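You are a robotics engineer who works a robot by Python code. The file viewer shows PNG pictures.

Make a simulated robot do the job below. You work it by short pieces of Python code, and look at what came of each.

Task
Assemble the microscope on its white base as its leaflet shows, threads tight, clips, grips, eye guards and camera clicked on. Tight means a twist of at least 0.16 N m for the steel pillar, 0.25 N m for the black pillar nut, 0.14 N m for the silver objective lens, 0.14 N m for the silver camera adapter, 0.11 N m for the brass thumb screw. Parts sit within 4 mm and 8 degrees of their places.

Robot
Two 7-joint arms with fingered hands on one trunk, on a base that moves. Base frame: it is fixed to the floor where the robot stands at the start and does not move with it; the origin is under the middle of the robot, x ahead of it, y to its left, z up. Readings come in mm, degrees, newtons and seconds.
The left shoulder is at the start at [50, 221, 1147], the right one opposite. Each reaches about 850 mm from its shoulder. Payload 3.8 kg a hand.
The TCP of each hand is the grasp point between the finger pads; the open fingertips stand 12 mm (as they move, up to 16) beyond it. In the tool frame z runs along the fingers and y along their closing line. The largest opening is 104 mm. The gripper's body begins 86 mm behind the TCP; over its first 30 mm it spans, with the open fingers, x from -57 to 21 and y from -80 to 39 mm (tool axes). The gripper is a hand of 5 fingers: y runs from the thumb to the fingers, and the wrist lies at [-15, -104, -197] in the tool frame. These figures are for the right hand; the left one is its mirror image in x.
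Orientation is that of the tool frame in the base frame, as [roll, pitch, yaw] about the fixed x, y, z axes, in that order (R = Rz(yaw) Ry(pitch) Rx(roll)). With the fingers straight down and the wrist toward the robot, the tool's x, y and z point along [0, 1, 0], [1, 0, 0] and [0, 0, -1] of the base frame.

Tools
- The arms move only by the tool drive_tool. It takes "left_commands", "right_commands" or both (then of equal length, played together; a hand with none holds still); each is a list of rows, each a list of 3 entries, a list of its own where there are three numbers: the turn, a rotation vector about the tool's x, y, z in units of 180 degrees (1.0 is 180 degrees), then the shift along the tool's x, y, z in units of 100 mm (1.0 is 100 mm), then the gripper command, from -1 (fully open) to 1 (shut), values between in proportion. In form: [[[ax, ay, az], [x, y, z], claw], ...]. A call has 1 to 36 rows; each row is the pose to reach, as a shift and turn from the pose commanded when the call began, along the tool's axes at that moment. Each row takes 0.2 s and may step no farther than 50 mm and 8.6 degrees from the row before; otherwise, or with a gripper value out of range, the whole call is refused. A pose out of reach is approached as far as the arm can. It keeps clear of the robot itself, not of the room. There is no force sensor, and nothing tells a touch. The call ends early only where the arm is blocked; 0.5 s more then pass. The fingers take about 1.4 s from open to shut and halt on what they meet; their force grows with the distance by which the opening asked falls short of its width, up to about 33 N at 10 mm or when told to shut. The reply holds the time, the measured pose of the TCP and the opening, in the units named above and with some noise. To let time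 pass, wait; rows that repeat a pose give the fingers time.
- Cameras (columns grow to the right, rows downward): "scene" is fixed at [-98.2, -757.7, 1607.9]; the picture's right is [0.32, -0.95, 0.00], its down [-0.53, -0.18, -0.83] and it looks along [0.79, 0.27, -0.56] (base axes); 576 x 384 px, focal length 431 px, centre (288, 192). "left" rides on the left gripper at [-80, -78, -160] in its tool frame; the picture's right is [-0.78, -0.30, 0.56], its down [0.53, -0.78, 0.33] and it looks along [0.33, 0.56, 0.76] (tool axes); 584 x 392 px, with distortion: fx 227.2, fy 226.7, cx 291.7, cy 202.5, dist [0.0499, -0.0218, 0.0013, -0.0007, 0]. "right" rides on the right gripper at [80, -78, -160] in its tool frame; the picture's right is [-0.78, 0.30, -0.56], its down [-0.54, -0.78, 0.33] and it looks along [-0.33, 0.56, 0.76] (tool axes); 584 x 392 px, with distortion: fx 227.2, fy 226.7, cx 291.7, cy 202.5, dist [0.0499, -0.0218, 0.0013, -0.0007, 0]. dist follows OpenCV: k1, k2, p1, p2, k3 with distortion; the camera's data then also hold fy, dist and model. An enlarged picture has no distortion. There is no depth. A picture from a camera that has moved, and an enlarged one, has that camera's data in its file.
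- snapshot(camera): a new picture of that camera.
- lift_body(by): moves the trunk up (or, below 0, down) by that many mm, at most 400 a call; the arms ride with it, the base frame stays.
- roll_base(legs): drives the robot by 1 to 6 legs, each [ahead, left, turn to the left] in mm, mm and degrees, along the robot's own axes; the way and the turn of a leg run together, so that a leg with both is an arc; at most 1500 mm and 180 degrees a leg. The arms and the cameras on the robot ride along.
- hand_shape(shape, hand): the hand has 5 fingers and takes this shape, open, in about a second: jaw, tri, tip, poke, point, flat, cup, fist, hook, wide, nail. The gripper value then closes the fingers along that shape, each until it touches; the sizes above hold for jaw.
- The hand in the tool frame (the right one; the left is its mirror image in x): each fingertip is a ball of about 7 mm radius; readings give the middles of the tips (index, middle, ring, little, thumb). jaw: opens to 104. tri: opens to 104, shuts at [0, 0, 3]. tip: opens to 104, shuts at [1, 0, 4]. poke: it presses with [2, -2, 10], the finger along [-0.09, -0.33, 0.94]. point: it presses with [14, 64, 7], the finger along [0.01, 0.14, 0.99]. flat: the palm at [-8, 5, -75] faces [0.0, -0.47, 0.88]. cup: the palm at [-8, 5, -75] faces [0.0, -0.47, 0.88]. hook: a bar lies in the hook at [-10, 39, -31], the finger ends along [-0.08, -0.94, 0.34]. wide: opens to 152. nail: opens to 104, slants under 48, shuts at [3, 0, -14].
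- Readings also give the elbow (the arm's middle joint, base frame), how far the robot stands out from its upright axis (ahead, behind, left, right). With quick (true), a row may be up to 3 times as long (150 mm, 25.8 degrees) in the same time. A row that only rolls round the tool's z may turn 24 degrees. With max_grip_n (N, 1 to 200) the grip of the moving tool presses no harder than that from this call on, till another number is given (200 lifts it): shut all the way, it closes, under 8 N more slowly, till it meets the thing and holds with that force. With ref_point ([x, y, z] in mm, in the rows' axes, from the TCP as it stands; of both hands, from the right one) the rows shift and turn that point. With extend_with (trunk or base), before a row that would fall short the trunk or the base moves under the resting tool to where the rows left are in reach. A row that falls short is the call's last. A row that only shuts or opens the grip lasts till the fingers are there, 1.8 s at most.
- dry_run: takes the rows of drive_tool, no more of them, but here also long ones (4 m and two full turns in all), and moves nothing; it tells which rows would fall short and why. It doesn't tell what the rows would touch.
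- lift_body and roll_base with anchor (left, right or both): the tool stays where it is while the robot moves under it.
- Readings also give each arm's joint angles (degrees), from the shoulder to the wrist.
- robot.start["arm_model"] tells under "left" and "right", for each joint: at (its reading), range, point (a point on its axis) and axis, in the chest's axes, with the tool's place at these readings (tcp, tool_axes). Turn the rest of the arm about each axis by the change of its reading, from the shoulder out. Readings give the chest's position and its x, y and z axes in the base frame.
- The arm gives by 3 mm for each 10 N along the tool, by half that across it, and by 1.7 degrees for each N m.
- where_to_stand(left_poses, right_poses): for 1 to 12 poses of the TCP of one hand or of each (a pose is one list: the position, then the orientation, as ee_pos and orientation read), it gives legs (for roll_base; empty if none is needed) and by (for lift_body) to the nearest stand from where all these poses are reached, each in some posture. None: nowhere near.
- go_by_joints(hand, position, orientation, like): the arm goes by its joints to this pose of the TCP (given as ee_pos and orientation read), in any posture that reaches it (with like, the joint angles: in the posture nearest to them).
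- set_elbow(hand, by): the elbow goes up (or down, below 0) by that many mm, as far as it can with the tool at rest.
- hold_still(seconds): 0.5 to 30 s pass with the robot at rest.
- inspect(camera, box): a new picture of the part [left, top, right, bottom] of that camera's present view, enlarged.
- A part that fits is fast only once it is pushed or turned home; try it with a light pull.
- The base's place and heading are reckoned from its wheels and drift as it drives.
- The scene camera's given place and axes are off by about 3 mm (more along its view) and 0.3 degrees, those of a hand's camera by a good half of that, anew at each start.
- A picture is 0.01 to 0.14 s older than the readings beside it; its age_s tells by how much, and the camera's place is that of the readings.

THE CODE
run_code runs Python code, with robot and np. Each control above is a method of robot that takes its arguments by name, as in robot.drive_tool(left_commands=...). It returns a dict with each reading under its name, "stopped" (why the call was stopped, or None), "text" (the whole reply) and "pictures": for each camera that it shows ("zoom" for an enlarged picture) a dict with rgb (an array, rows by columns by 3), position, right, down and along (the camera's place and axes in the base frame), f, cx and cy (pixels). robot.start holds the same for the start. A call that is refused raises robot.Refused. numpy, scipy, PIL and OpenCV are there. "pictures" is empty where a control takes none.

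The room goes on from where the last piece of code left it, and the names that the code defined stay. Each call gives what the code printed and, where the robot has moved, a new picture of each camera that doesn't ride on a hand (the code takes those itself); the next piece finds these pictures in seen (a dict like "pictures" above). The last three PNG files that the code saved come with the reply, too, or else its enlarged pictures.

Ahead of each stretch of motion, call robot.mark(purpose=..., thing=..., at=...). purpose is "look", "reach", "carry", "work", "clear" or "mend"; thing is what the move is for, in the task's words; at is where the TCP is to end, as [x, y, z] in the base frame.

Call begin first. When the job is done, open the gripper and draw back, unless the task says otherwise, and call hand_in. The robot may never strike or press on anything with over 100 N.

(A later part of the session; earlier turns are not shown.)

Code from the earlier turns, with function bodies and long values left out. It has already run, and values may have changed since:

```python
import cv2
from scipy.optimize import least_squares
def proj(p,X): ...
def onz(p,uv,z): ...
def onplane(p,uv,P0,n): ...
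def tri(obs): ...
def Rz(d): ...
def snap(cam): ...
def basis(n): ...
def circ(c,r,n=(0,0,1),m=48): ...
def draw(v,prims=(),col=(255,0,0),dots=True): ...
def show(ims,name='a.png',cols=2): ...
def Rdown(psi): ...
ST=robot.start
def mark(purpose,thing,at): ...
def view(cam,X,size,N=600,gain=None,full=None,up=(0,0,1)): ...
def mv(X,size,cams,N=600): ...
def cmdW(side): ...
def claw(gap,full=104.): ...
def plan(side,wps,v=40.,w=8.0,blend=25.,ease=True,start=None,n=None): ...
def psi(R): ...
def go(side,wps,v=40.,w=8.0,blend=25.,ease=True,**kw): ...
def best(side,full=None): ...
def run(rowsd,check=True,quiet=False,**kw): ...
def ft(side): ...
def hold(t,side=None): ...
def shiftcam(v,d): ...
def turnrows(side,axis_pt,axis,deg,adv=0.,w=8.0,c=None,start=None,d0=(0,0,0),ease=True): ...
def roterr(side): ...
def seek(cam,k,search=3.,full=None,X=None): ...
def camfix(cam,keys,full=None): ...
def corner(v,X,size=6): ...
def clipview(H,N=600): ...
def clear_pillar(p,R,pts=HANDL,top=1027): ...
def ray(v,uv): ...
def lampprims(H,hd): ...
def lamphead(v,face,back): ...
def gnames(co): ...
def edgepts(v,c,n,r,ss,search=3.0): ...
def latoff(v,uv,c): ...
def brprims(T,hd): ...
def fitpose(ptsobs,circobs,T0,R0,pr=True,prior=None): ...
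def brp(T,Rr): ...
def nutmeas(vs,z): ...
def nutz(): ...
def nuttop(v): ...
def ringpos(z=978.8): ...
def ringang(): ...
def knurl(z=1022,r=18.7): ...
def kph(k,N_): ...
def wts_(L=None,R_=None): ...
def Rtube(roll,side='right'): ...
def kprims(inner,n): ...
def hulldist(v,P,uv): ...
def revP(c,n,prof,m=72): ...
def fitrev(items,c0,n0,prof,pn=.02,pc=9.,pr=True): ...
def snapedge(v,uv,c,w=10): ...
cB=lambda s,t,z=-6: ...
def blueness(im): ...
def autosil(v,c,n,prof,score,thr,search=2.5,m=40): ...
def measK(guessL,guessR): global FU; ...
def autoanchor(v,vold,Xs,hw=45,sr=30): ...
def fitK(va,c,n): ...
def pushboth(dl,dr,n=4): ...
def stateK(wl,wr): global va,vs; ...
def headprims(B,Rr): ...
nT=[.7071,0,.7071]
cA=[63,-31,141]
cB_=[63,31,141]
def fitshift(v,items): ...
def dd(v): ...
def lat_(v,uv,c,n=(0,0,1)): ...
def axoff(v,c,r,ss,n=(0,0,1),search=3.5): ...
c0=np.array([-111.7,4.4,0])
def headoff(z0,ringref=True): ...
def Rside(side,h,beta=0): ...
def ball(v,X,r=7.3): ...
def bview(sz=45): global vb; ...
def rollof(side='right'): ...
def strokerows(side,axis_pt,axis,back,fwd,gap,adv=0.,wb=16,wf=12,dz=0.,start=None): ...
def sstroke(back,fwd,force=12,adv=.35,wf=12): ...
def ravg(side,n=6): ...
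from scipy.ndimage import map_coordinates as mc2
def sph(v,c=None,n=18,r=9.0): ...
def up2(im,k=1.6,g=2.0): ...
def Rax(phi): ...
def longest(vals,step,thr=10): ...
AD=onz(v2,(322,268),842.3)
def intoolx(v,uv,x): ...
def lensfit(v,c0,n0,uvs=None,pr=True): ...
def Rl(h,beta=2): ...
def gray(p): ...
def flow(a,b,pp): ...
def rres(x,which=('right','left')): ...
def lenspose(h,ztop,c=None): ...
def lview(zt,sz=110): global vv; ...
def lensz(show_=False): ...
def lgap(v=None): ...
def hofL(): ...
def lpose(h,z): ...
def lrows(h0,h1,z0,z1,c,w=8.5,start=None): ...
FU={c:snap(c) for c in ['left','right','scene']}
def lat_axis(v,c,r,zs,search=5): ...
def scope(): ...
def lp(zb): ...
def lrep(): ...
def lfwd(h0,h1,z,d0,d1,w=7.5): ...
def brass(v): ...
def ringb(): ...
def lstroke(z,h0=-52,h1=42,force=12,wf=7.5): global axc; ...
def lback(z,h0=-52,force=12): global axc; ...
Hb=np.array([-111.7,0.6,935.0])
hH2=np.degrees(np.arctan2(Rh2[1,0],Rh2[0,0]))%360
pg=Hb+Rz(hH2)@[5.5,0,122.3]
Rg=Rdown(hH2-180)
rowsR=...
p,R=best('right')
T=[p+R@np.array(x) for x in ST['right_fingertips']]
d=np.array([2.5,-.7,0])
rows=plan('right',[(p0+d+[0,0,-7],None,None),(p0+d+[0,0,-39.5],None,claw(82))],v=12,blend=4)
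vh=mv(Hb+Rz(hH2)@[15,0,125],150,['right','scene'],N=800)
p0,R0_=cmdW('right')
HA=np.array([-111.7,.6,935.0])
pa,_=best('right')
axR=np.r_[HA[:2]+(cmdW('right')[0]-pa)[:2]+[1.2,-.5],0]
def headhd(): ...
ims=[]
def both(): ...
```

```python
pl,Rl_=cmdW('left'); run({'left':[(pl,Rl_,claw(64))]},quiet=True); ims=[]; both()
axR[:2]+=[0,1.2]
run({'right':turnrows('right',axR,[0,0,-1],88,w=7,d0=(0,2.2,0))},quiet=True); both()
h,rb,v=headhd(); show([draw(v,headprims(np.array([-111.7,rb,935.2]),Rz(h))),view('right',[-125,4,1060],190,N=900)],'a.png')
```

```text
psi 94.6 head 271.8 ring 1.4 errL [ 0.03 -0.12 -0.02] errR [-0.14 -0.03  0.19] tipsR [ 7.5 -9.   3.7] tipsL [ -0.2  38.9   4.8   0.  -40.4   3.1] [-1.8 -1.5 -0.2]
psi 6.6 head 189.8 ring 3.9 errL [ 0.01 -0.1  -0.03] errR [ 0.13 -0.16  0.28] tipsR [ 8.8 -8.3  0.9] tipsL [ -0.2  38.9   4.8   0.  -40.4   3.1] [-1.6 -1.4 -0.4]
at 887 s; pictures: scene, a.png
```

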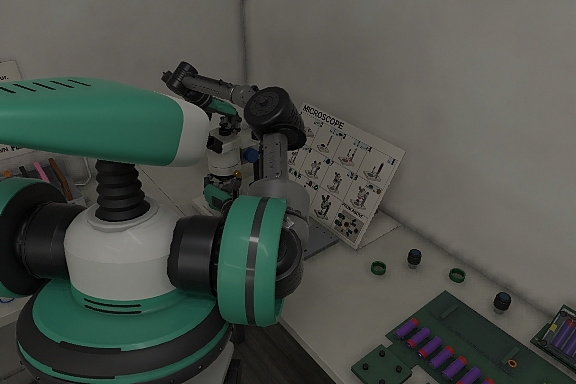

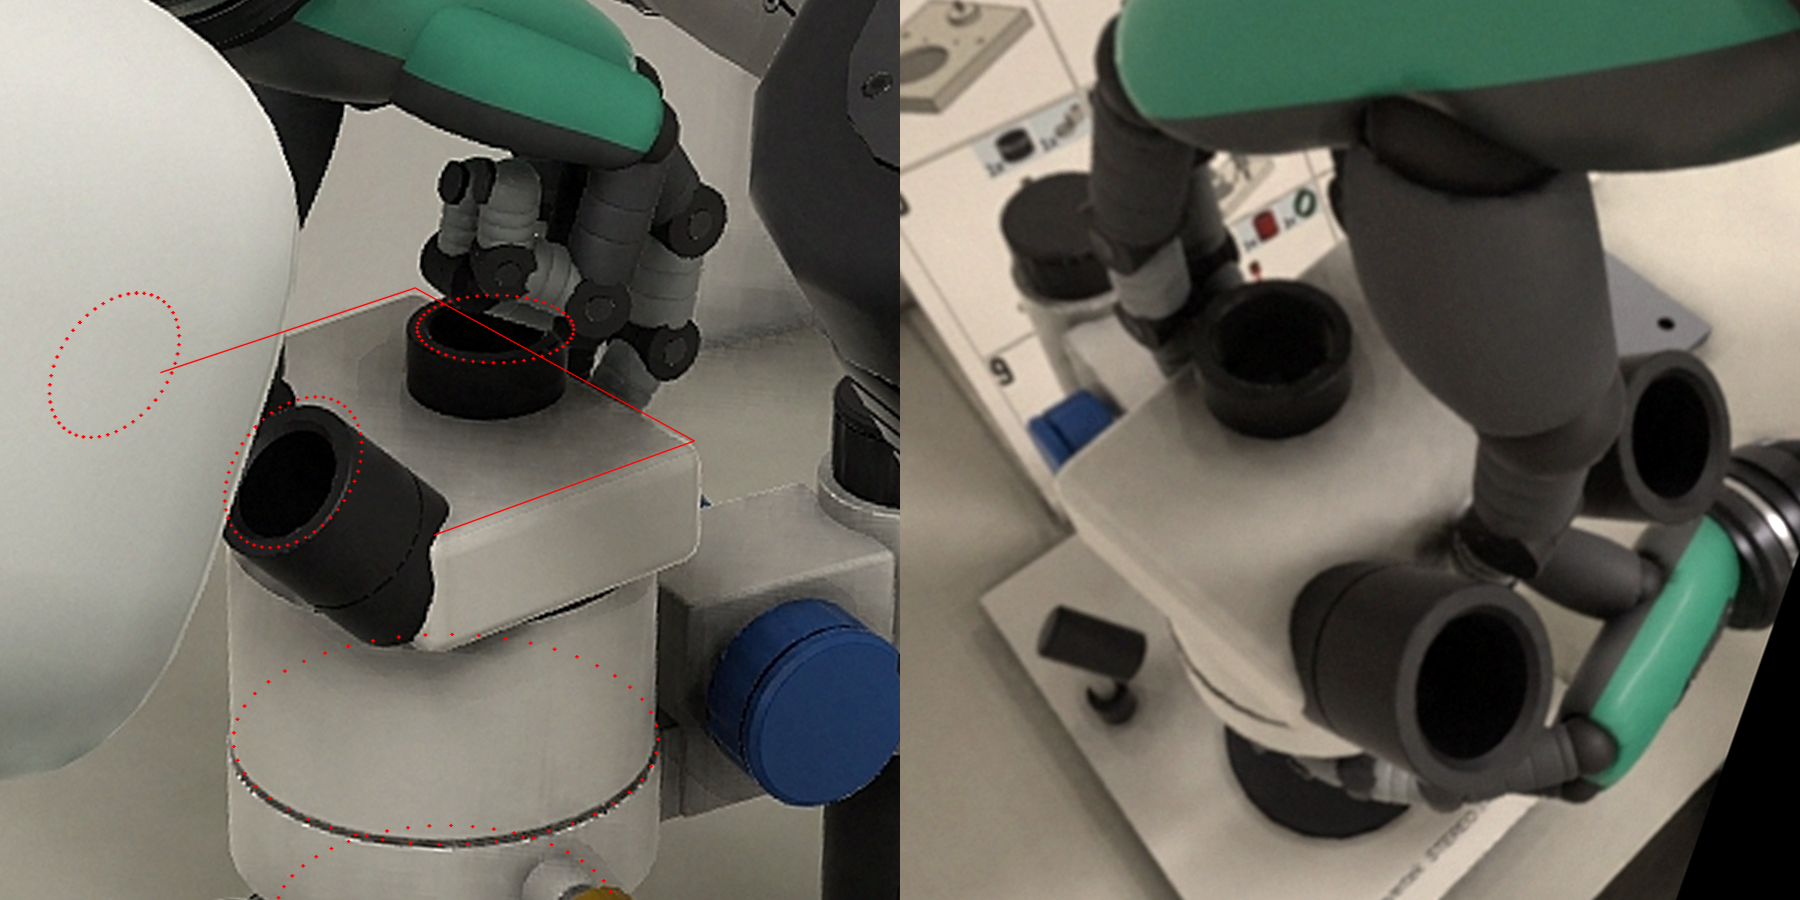

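```python
axR[:2]+=[0,2.2]
run({'right':turnrows('right',axR,[0,0,-1],8.5,w=5,d0=(0,.4,0))},quiet=True); both()
FU.update({c:snap(c) for c in ['right','scene']})
vr_=view('right',[-125,4,1040],220,N=900,full=FU['right']); vs_=view('scene',[-112,4,1000],170,N=900,full=FU['scene'])
show([draw(vs_,headprims(c0+[0,0,934.5],Rz(180.1))),vr_],'a.png')
```

```text
psi -1.9 head 190.5 ring 4.7 errL [ 0.05 -0.1  -0.01] errR [-0.08 -0.02  0.21] tipsR [ 9.3 -8.3  0.9] tipsL [ -0.2  38.9   4.8   0.  -40.4   3.1] [-1.9 -1.2 -0.2]
at 888 s; pictures: scene, a.png
```

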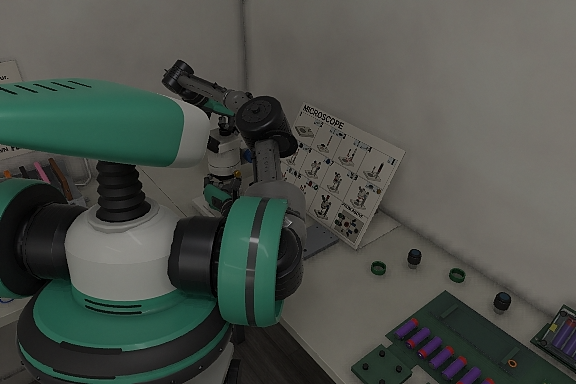

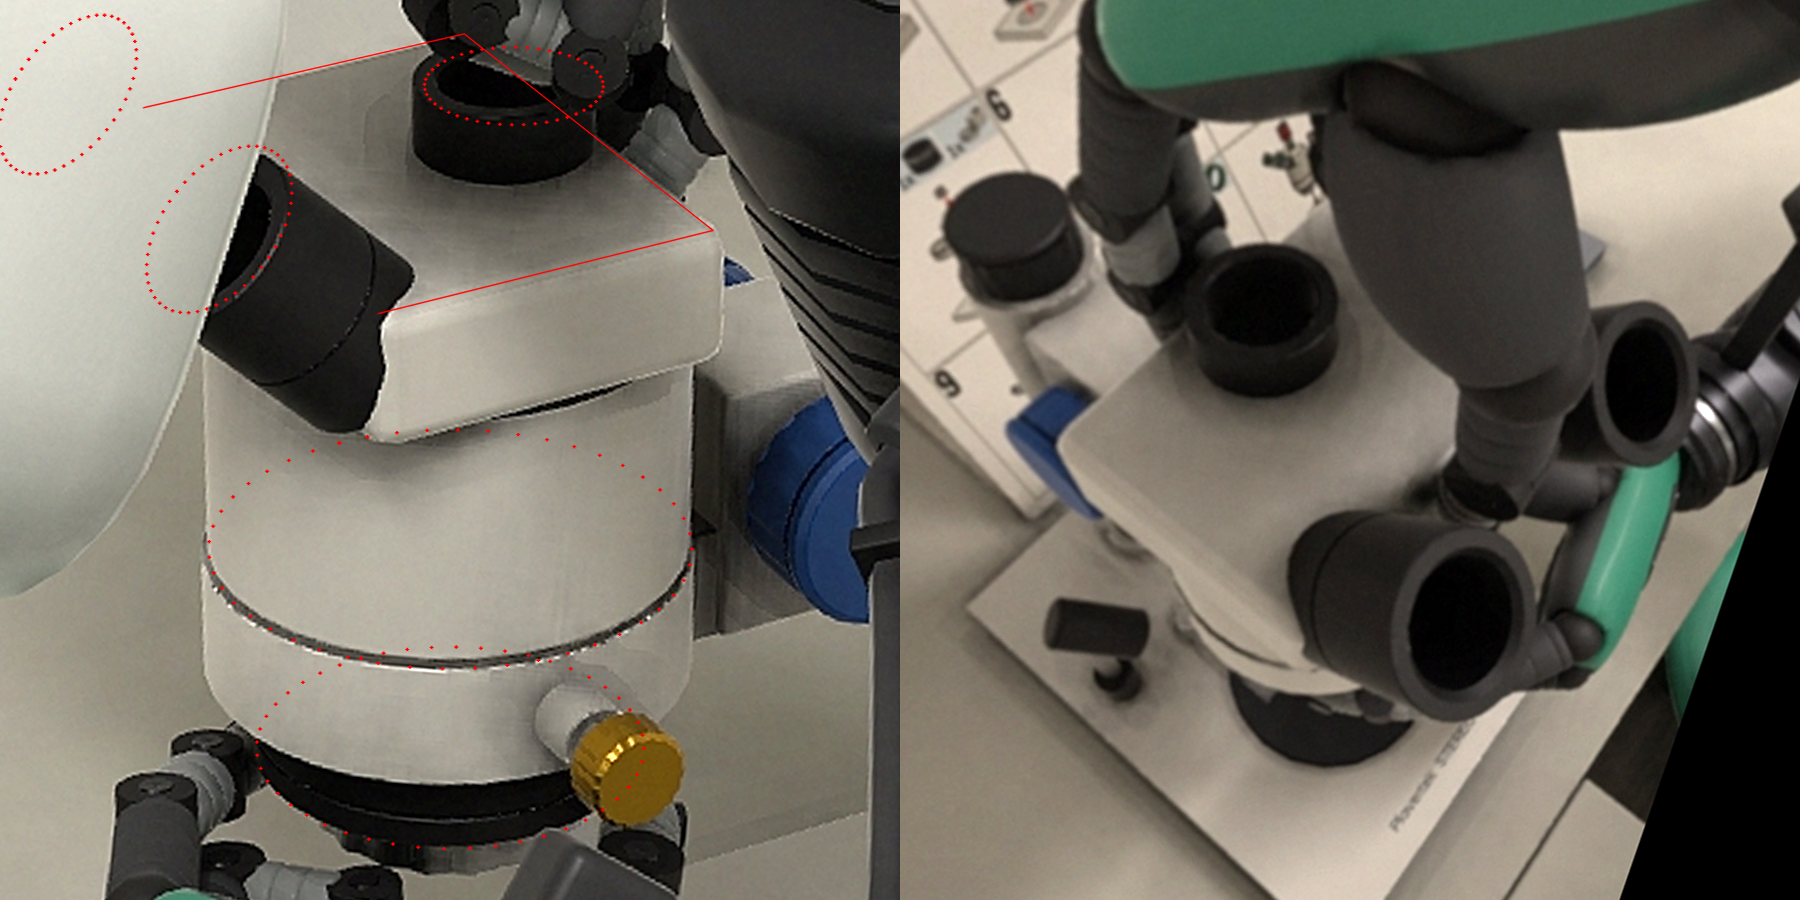

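```python
A_=onz(vr_,(560,622),1076); B_=onz(vr_,(742,383),1076); e0=onz(vr_,(70,609),825.1); e1=onz(vr_,(372,897),825.1); f0=onz(vr_,(485,897),825.1); f1=onz(vr_,(625,690),825.1)
print(A_,B_,np.linalg.norm(A_-B_),'tube line',np.degrees(np.arctan2(*(A_-B_)[1::-1])),'base side',np.degrees(np.arctan2(*(e0-e1)[1::-1])),'base front',np.degrees(np.arctan2(*(f0-f1)[1::-1])))
def leafpt(s,b): return np.array([62,b,816.])+s*np.array([148,0,251.])
ims=[view('left',leafpt(.17,-10),110,N=900,full=snap('left'),up=(0.5,0,.86)),view('right',leafpt(.17,-10),110,N=900,full=FU['right'],up=(0.5,0,.86))]
show(ims,'a.png')
```

```text
[-175.17   34.93 1076.  ] [-174.42  -29.86 1076.  ] 64.79801903710671 tube line 90.66293796720932 base side 0.35031769511995076 base front 91.21505694756509
at 888 s; pictures: a.png
```

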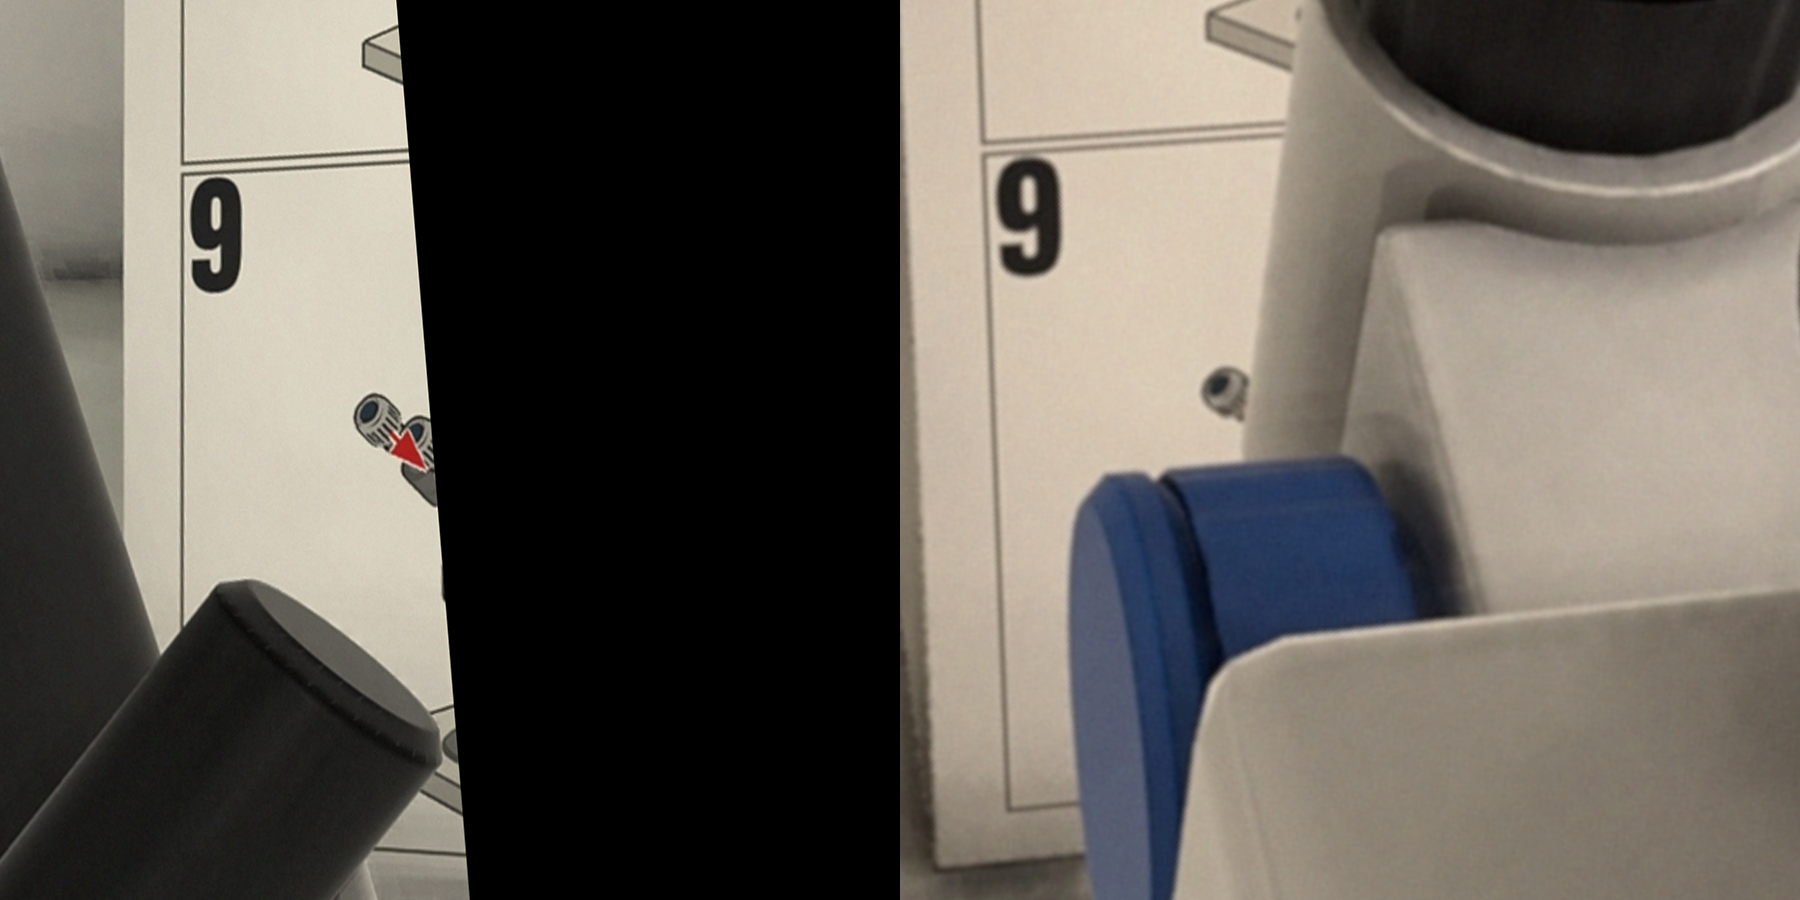

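```python
p0,R0_=cmdW('right'); mark('clear','head',p0+[0,0,60])
run({'right':[(p0+[0,0,1],R0_,claw(82))]},quiet=True)
RA=Rdown(105); pA=np.array([AD[0],AD[1],832.])
mark('reach','silver camera adapter',pA)
rowsR=plan('right',[(p0+[0,0,55],None,None),([-70,-110,1115],Rdown(55),claw(60)),([-35,-185,1020],Rdown(95),claw(52)),(pA+[0,0,60],RA,claw(50)),(pA+[0,0,30],RA,claw(50))],v=[22,32,32,35,18],w=8.3,blend=25)
print(len(rowsR)); run({'right':rowsR})
FU.update({c:snap(c) for c in ['right','scene','left']}); print(ringb())
va=mv([AD[0],AD[1],835],100,['right','scene'],N=800)
p,R=best('right'); T=[p+R@np.array(x) for x in ST['right_fingertips']]
show([draw(v,[circ([AD[0],AD[1],842.3],12,[0,0,1])]+[ball(v,T[i]) for i in(0,1,4)]) for v in va],'a.png')
show([view('right',leafpt(.17,-40),170,N=1000,full=FU['right'],up=(0.5,0,.86))],'b.png')
```

```text
21
right t=894.5 cmd [ -29.25 -185.37  862.  ] psi 105.0 | read [ 0.65  0.4  -0.5 ] cam [ 1.68  0.42 -0.19] fk [ 0.81  0.63 -0.57] rot [ 0.33 -0.07 -0.05] gap 51.7 q [85.7, 55.2, -88.6, 91.6, 101.5, -48.1, -31.9] [' [190.0, -130.0]']
4.3
at 895 s; pictures: scene, a.png, b.png
```

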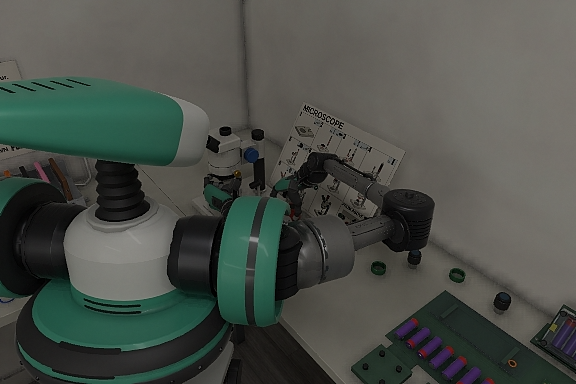

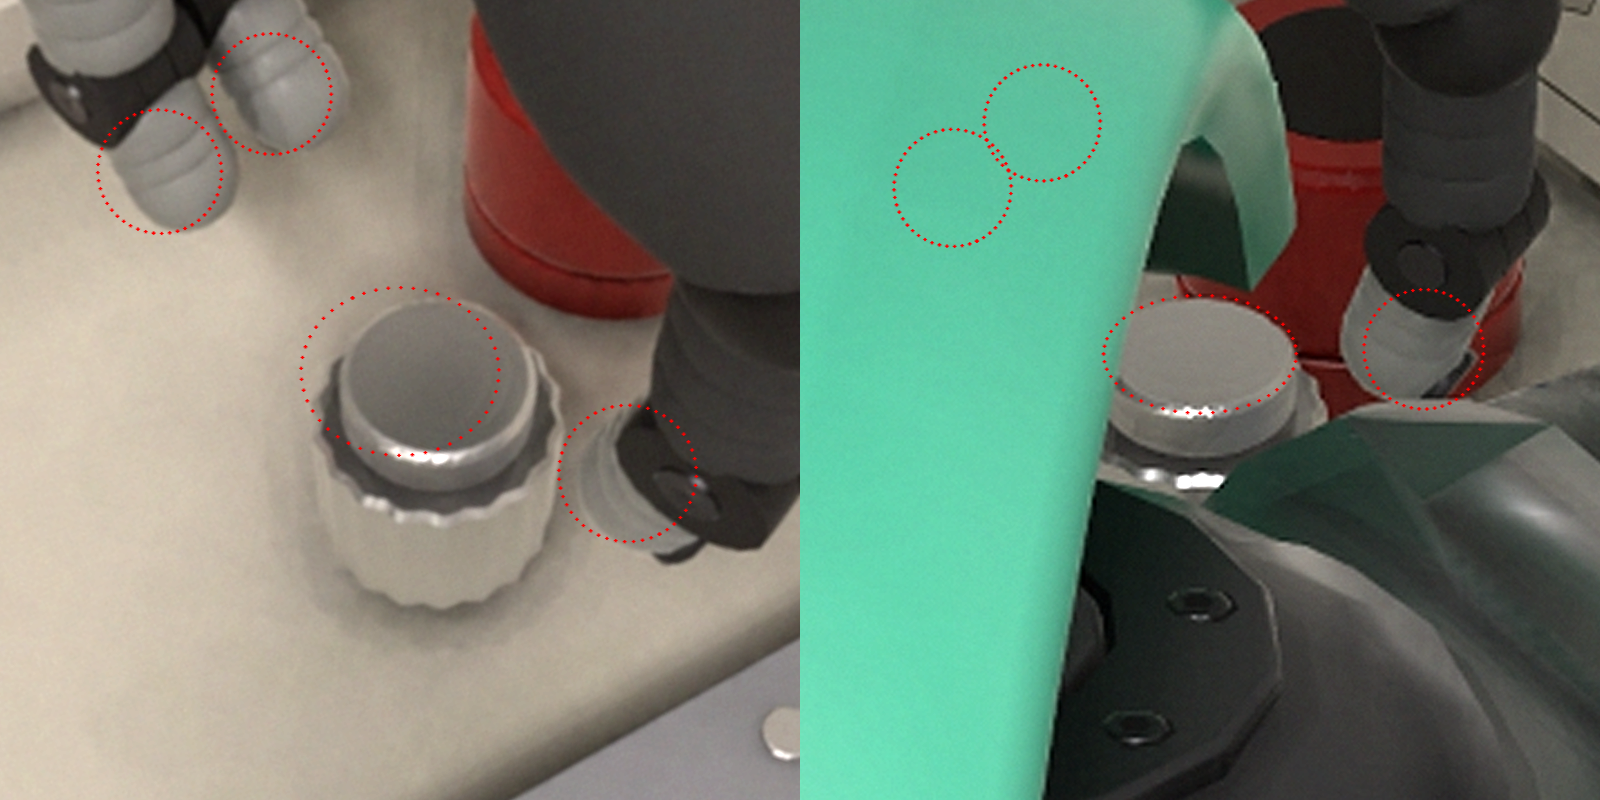

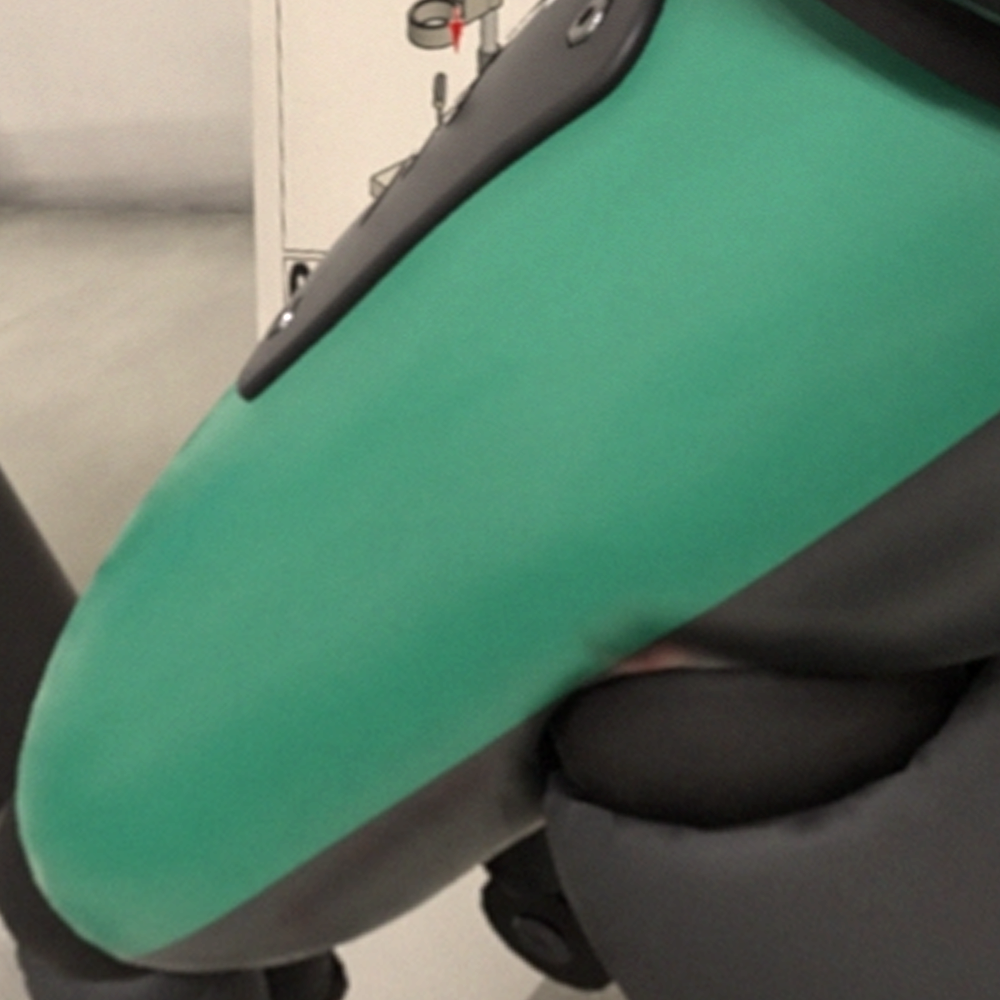

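```python
X,rs=tri([(va[0],(423,383)),(va[1],(420,359))]); print(X,rs,onz(va[0],(423,383),842.3),onz(va[1],(420,359),842.3),p)
Xa=(onz(va[0],(423,383),842.3)*.6+onz(va[1],(420,359),842.3)*.4)
p0,R0_=cmdW('right'); p1=p0+(Xa-p)-R0_@[0,.5,0]; p1[2]=829.5; print(p1)
rows=plan('right',[(np.r_[p1[:2],850],None,None),(p1,None,claw(44))],v=11,blend=5); rows+=[(p1,R0_,1.0)]
run({'right':rows},max_grip_n=12); hold(.6); print(ft('right'))
mark('carry','silver camera adapter',[-99,4.4,1095])
go('right',[(p1+[0,0,25],None,None)],v=9); print(ft('right'))
FU.update({c:snap(c) for c in ['right','scene','left']}); va=mv(p1+[0,0,15],80,['right','scene','left'],N=600); show(va,'a.png',cols=3)
```

```text
[ -28.18 -188.53  842.84] [0.29 0.29] [ -27.81 -188.47  842.3 ] [ -27.93 -187.73  842.3 ] [ -27.94 -184.99  861.67]
[ -29.04 -189.04  829.5 ]
right t=897.1 cmd [ -29.04 -189.04  829.5 ] psi 105.0 | read [-1.27  1.39 -0.3 ] cam [0.37 2.62 1.01] fk [-0.52  1.37  0.12] rot [ 0.35 -0.09 -0.12] gap 25.4 q [82.2, 54.6, -89.0, 90.3, 100.7, -45.1, -33.7] [' [200.0, -130.0]']
[  8.2  18.2   2.8  -9.1  18.5   4.  -24.8  -7.1 -60.8   1.3 -22.2   2.4]
right t=899.0 cmd [ -29.04 -189.04  854.5 ] psi 105.0 | read [-1.59  2.62 -0.6 ] cam [1.01 2.17 1.16] fk [-2.13  0.62 -1.49] rot [ 0.36 -0.09 -0.08] gap 24.4 q [84.0, 55.7, -87.8, 92.3, 100.5, -47.6, -31.7] [' [190.0, -140.0]']
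[  7.9  18.6   4.3  -9.1  18.5   4.  -25.6  -4.4 -65.6   1.4 -21.1   2.1]
at 899 s; pictures: scene, a.png
```

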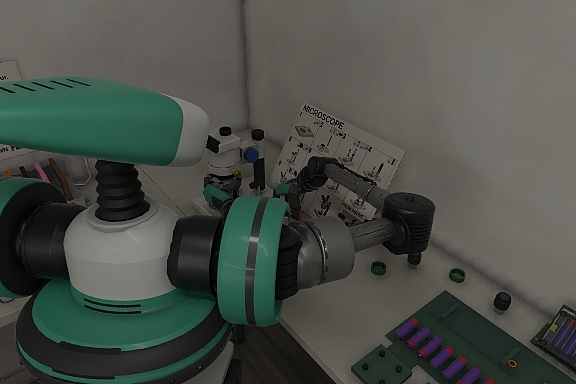

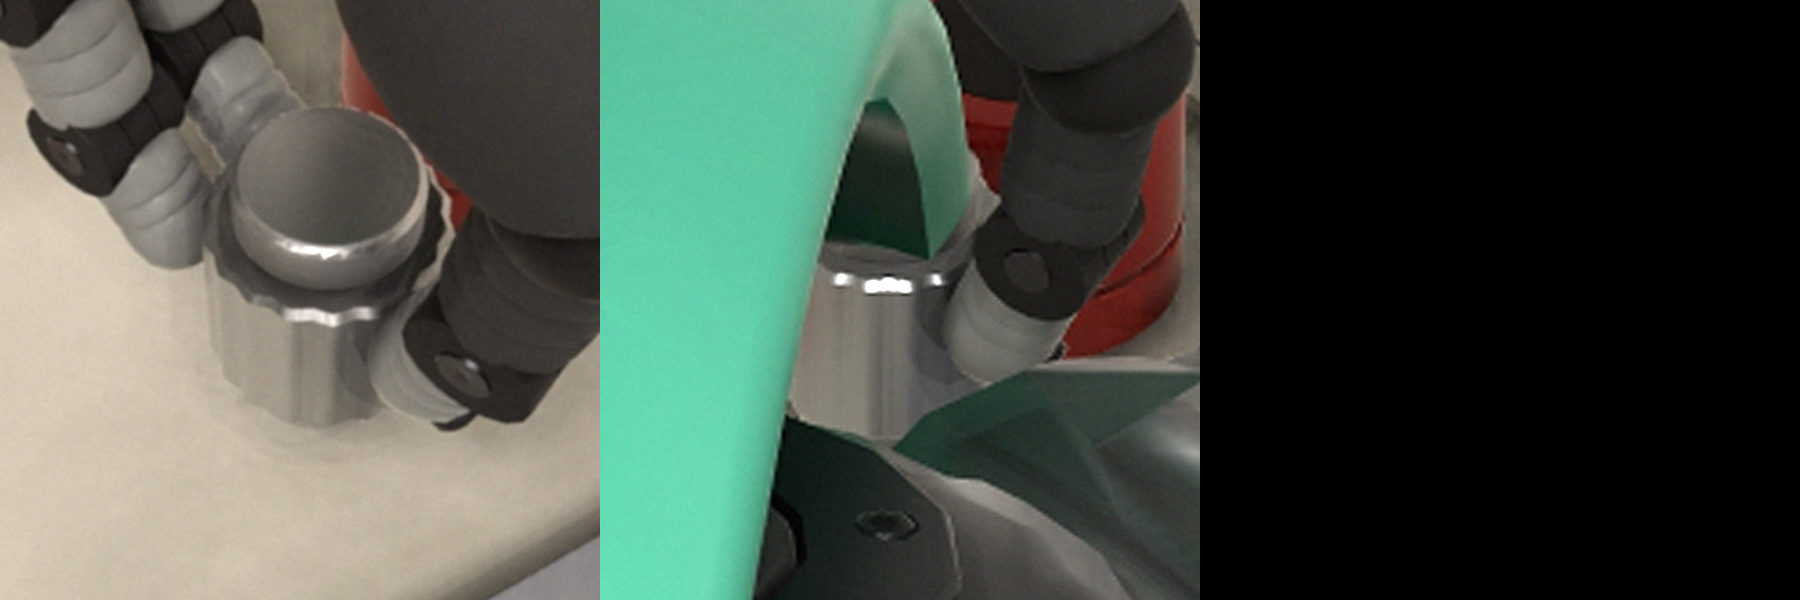

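```python
PT=np.array([-100.0,4.8,1074.5]); bR=np.array([-2.3,1.0,0]); RP=Rdown(112)
pp=PT+[0,0,28.3+7]-bR
go('right',[([-35,-180,1060],None,None),([-85,-40,1128],RP,None),(pp+[0,0,10],RP,None),(pp,RP,None)],v=[35,35,22,8],blend=35); print(ft('right'))
FU.update({c:snap(c) for c in ['right','scene','left']}); va=mv(PT+[0,0,18],80,['right','scene','left'],N=900); show(va[:2],'a.png')
```

```text
right t=902.5 cmd [ -97.7    3.8 1109.8] psi 112.0 | read [-0.64  2.53  0.  ] cam [ 0.41  1.77 -0.06] fk [-0.84  1.28 -1.5 ] rot [-0.12 -0.14  0.06] gap 24.1 q [108.7, 10.6, -79.0, 44.6, 107.9, -75.4, -32.2] [' [120.0, -10.0]']
[  8.2  16.6   3.7  -9.   18.5   4.2 -25.6  -4.4 -65.6  -0.2 -21.    2.5]
at 903 s; pictures: scene, a.png
```

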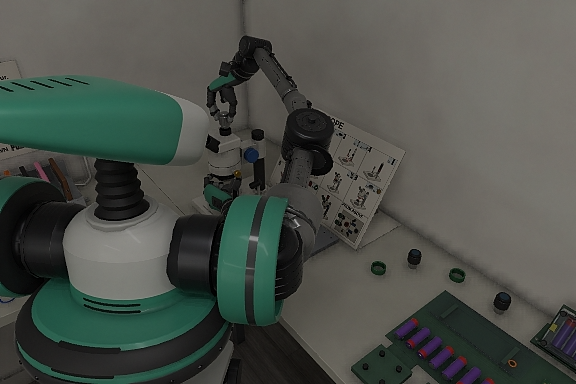

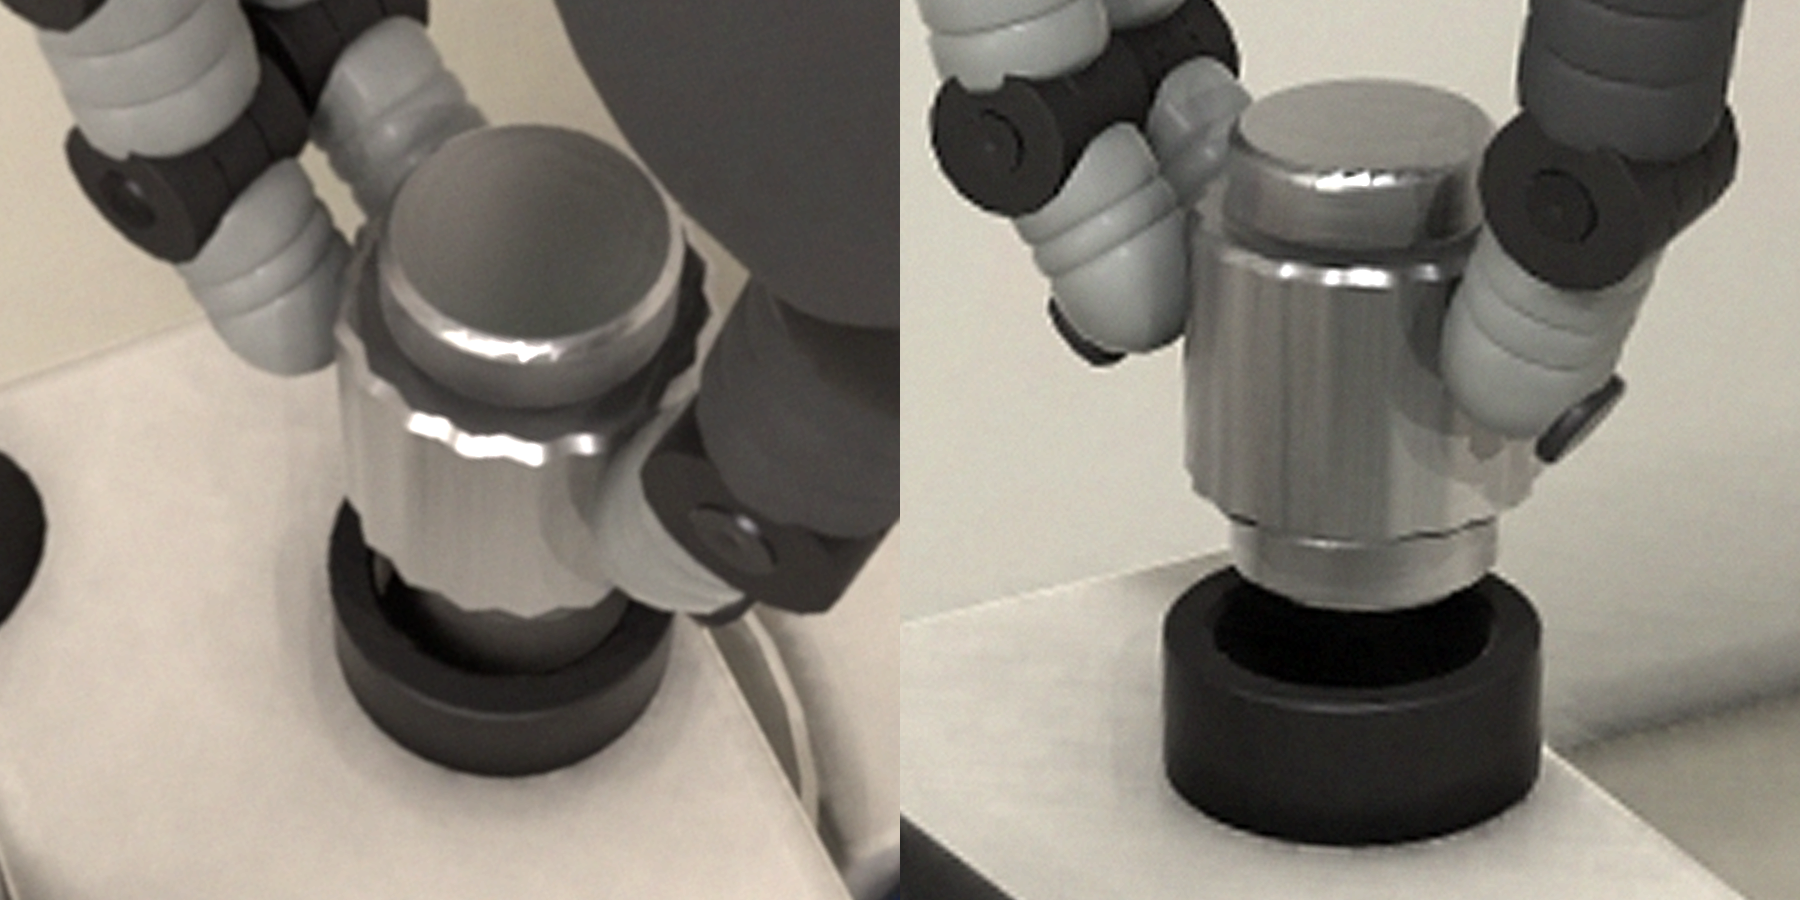

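```python
def fitcircv(v,uvs,c,r,n=(0,0,1)):
    P=np.array([onplane(v,u,c,n) for u in uvs]); e1,e2=basis(np.array(n,float)); s=least_squares(lambda x:np.linalg.norm(P-(c+x[0]*e1+x[1]*e2),axis=1)-(r if r else x[2]),[0,0,12.]); return c+s.x[0]*e1+s.x[1]*e2,s.x[2],s.fun.round(2)
def tri_circ(items,c0_):
    """items: (v,uvs,s,r): outline points of a level circle s above the centre"""
    def r__(x): return np.concatenate([np.linalg.norm(np.array([onz(v,u,x[2]+s) for u in uvs])[:,:2]-x[:2],axis=1)-r for v,uvs,s,r in items])
    s=least_squares(r__,c0_,loss='soft_l1',f_scale=.3); return s.x,s.fun.round(1)
pS_=[(314,632),(592,632),(453,689),(370,676),(540,674)]; pR_=[(374,580),(400,630),(450,663),(510,675),(570,664),(620,632)]
print('port scene',fitcircv(va[1],pS_,PT,0),'\nport right',fitcircv(va[0],pR_,PT,0))
cs_=fitcircv(va[1],pS_,PT,0)[0]; cr_=fitcircv(va[0],pR_,PT,0)[0]; vR=shiftcam(va[0],cs_-cr_); vS=va[1]
Xt,rs=tri([(vR,(533,234)),(vS,(467,127))]); print('top',Xt-cs_,rs)
prof=[(0,11.0),(.9,11.8),(8.5,11.8),(8.6,15.2),(9.3,15.9),(33.5,15.9),(34,15.2),(34.1,12),(40.3,12),(41,11.2)]
cA_,nA_=fitrev([(vS,[(286,370),(285,450),(463,610),(380,598),(540,600),(467,78),(400,86),(540,88),(634,480)]),(vR,[(533,124),(450,145),(610,143),(336,330),(345,440),(520,617),(445,601),(590,608),(712,300)])],cs_+[0,0,7],[0,0,1],prof,pn=.02)
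print(cA_-cs_)
show([draw(v,[circ(cA_+s*nA_,r,nA_) for s,r in[prof[0],prof[4],prof[5],prof[-1]]]+[circ(cs_,12.3,[0,0,1])]) for v in(vR,vS)],'a.png')
```

```text
port scene (array([ -99.29,    5.59, 1074.5 ]), np.float64(12.441638284230951), array([-0.  ,  0.05,  0.16, -0.07, -0.14])) 
port right (array([ -94.64,    2.74, 1074.5 ]), np.float64(13.463996021291422), array([-0.08,  0.13, -0.  , -0.05, -0.06,  0.06]))
top [ 1.25  0.31 48.49] [0.31 0.31]
c [ -98.38    5.06 1081.77] n [-0.01  0.02  1.  ] res [-0.3 -0.   0.4  0.4  0.5  0.4  0.2  0.4 -0.   0.3  0.   0.2 -0.1 -0.  -0.1  0.3  0.3 -1.2]
[ 0.91 -0.53  7.27]
at 903 s; pictures: a.png
```

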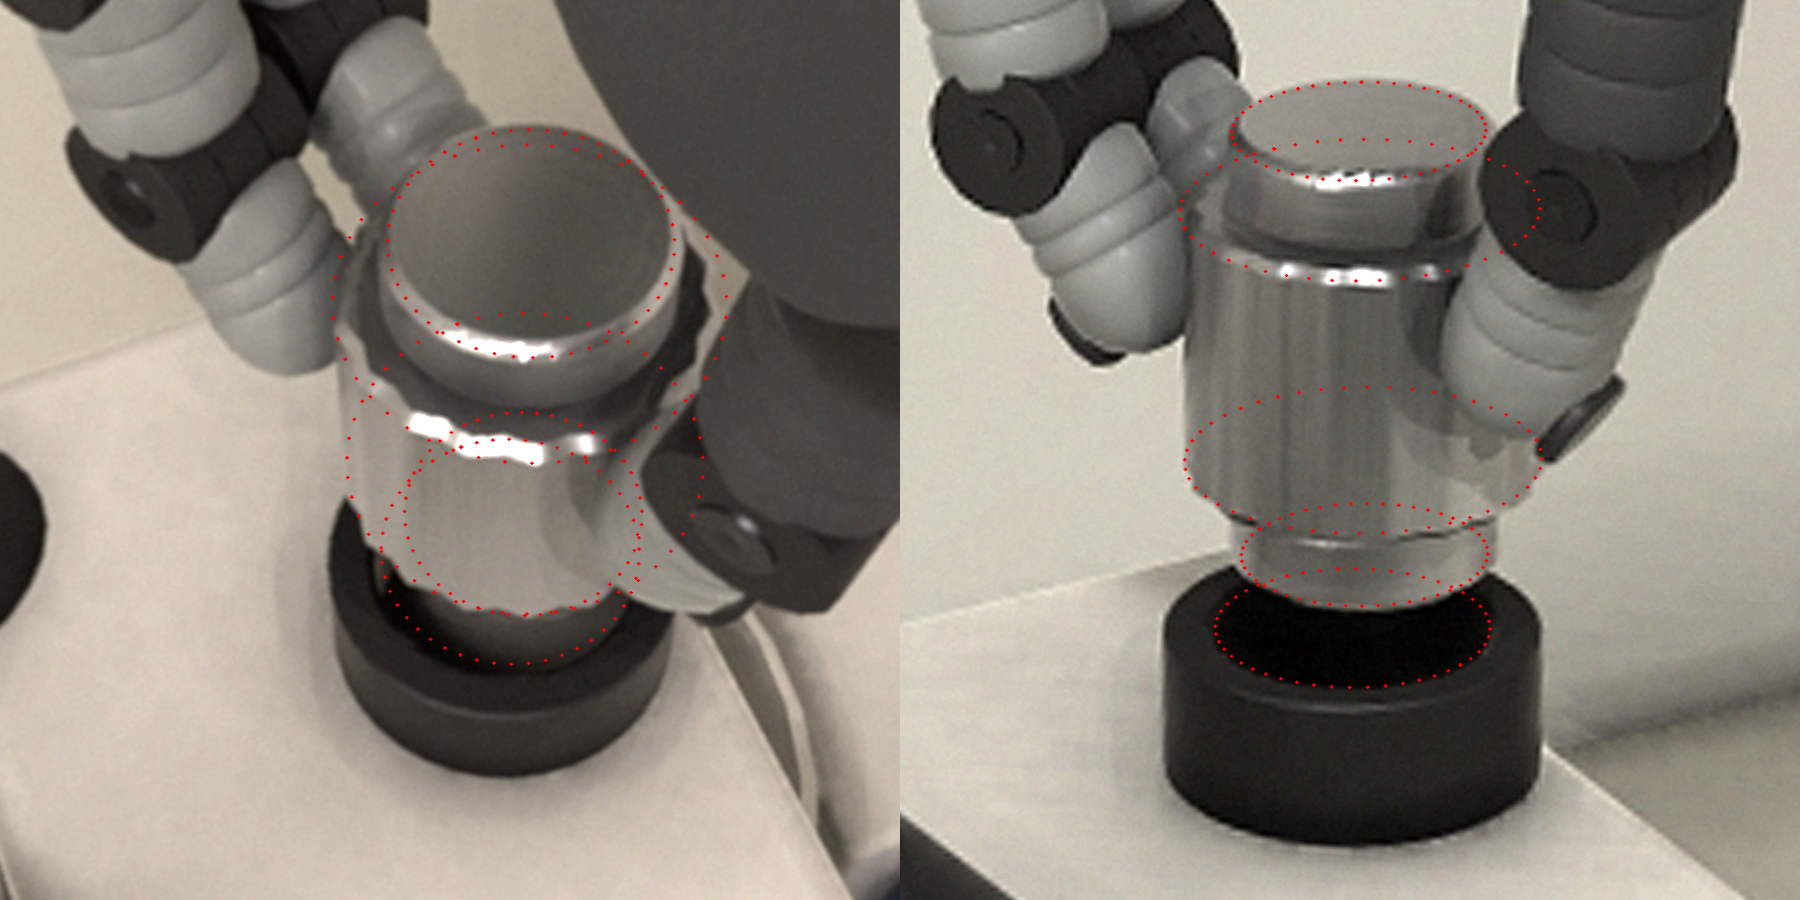

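```python
mark('work','silver camera adapter',pp+[0,0,-15])
p0,R0_=cmdW('right')
go('right',[(p0+[-1.7,-.6,-6],None,None)],v=3.5)
def pview(sz=70):
    global va
    FU.update({c:snap(c) for c in ['right','scene']}); va=mv(PT+[0,0,12],sz,['right','scene'],N=900); show(va,'a.png')
pview()
```

```text
right t=903.7 cmd [ -99.4    3.2 1103.8] psi 112.0 | read [-1.84  0.98 -0.6 ] cam [-0.25  1.56  1.43] fk [-0.8   1.   -0.69] rot [-0.04 -0.1   0.03] gap 23.9 q [108.1, 11.6, -79.1, 46.7, 107.5, -74.6, -31.4] [' [120.0, -10.0]']
at 904 s; pictures: scene, a.png
```

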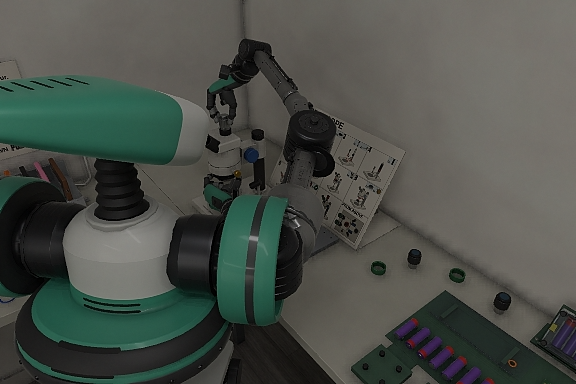

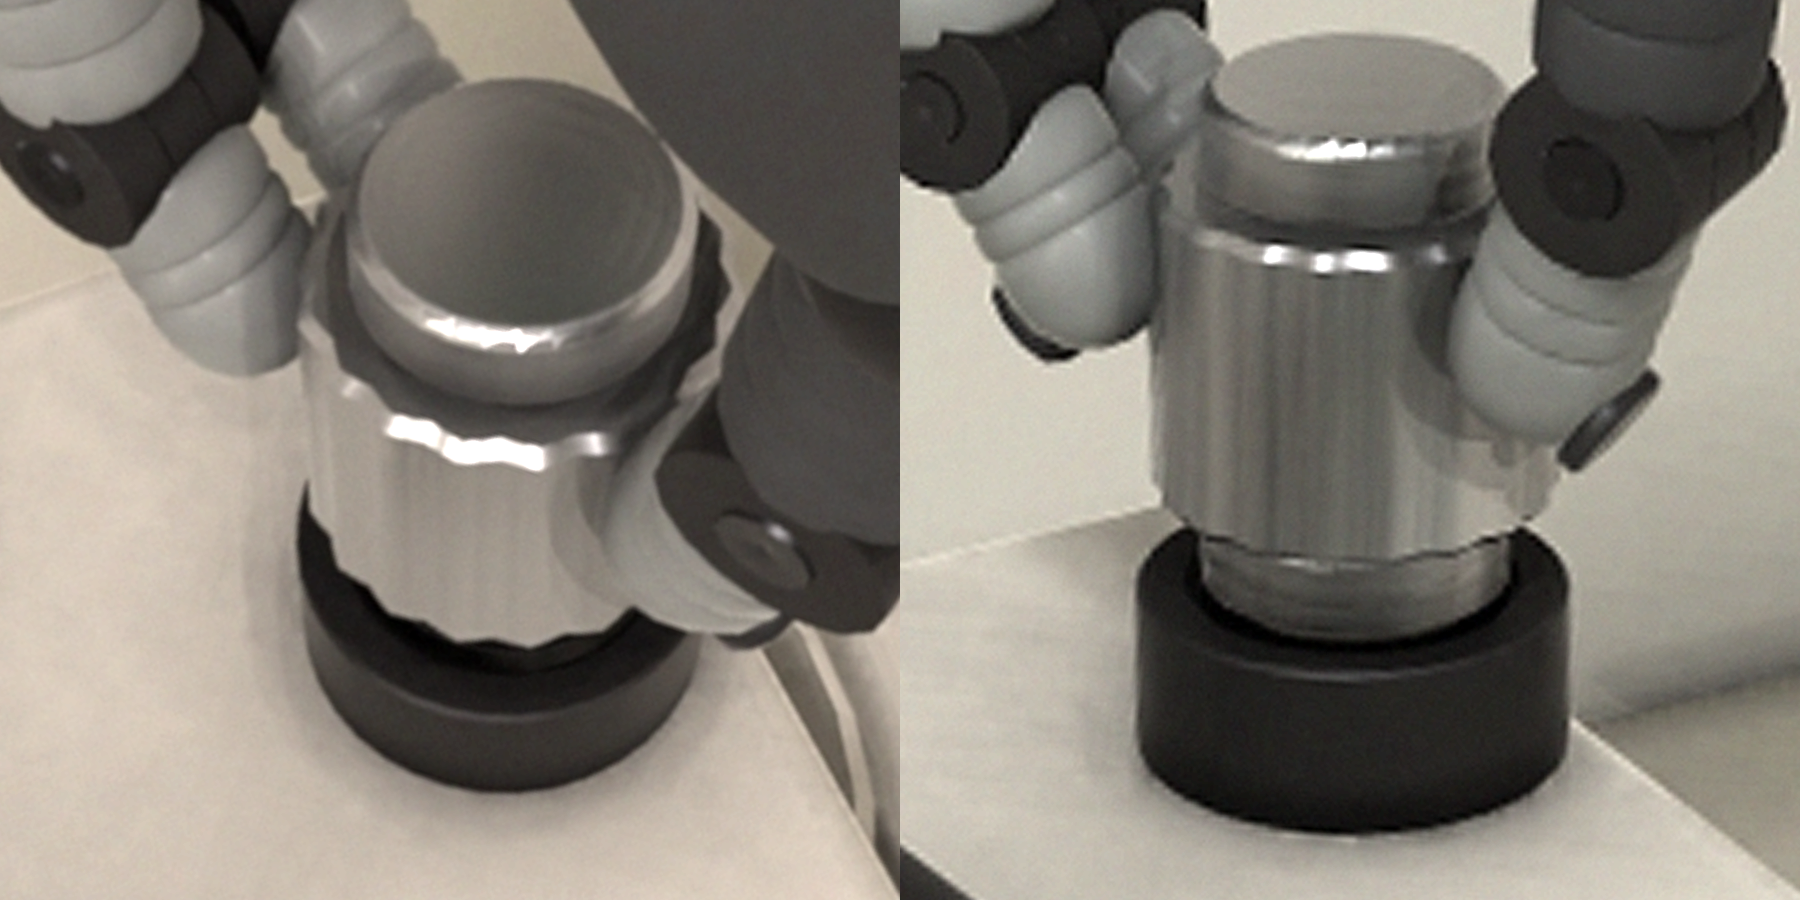

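```python
p0,R0_=cmdW('right')
run({'right':turnrows('right',p0+R0_@[0,-.5,0],[0,0,-1],10,adv=6.0,w=3,d0=(-.5,-.6,0))}); print(ft('right')); pview()
```

```text
right t=905.1 cmd [ -99.82    2.63 1097.8 ] psi 102.0 | read [-0.84  1.22  1.4 ] cam [-0.86  2.31  1.94] fk [-1.72  2.6   2.32] rot [ 0.1   0.06 -0.05] gap 25.1 q [108.4, 15.8, -81.5, 55.9, 102.6, -69.4, -16.7] [' [110.0, -20.0]']
[  9.4  17.5   3.5  -8.9  18.9   2.2 -25.6  -4.4 -65.6  -1.2 -20.9   3. ]
at 905 s; pictures: scene, a.png
```

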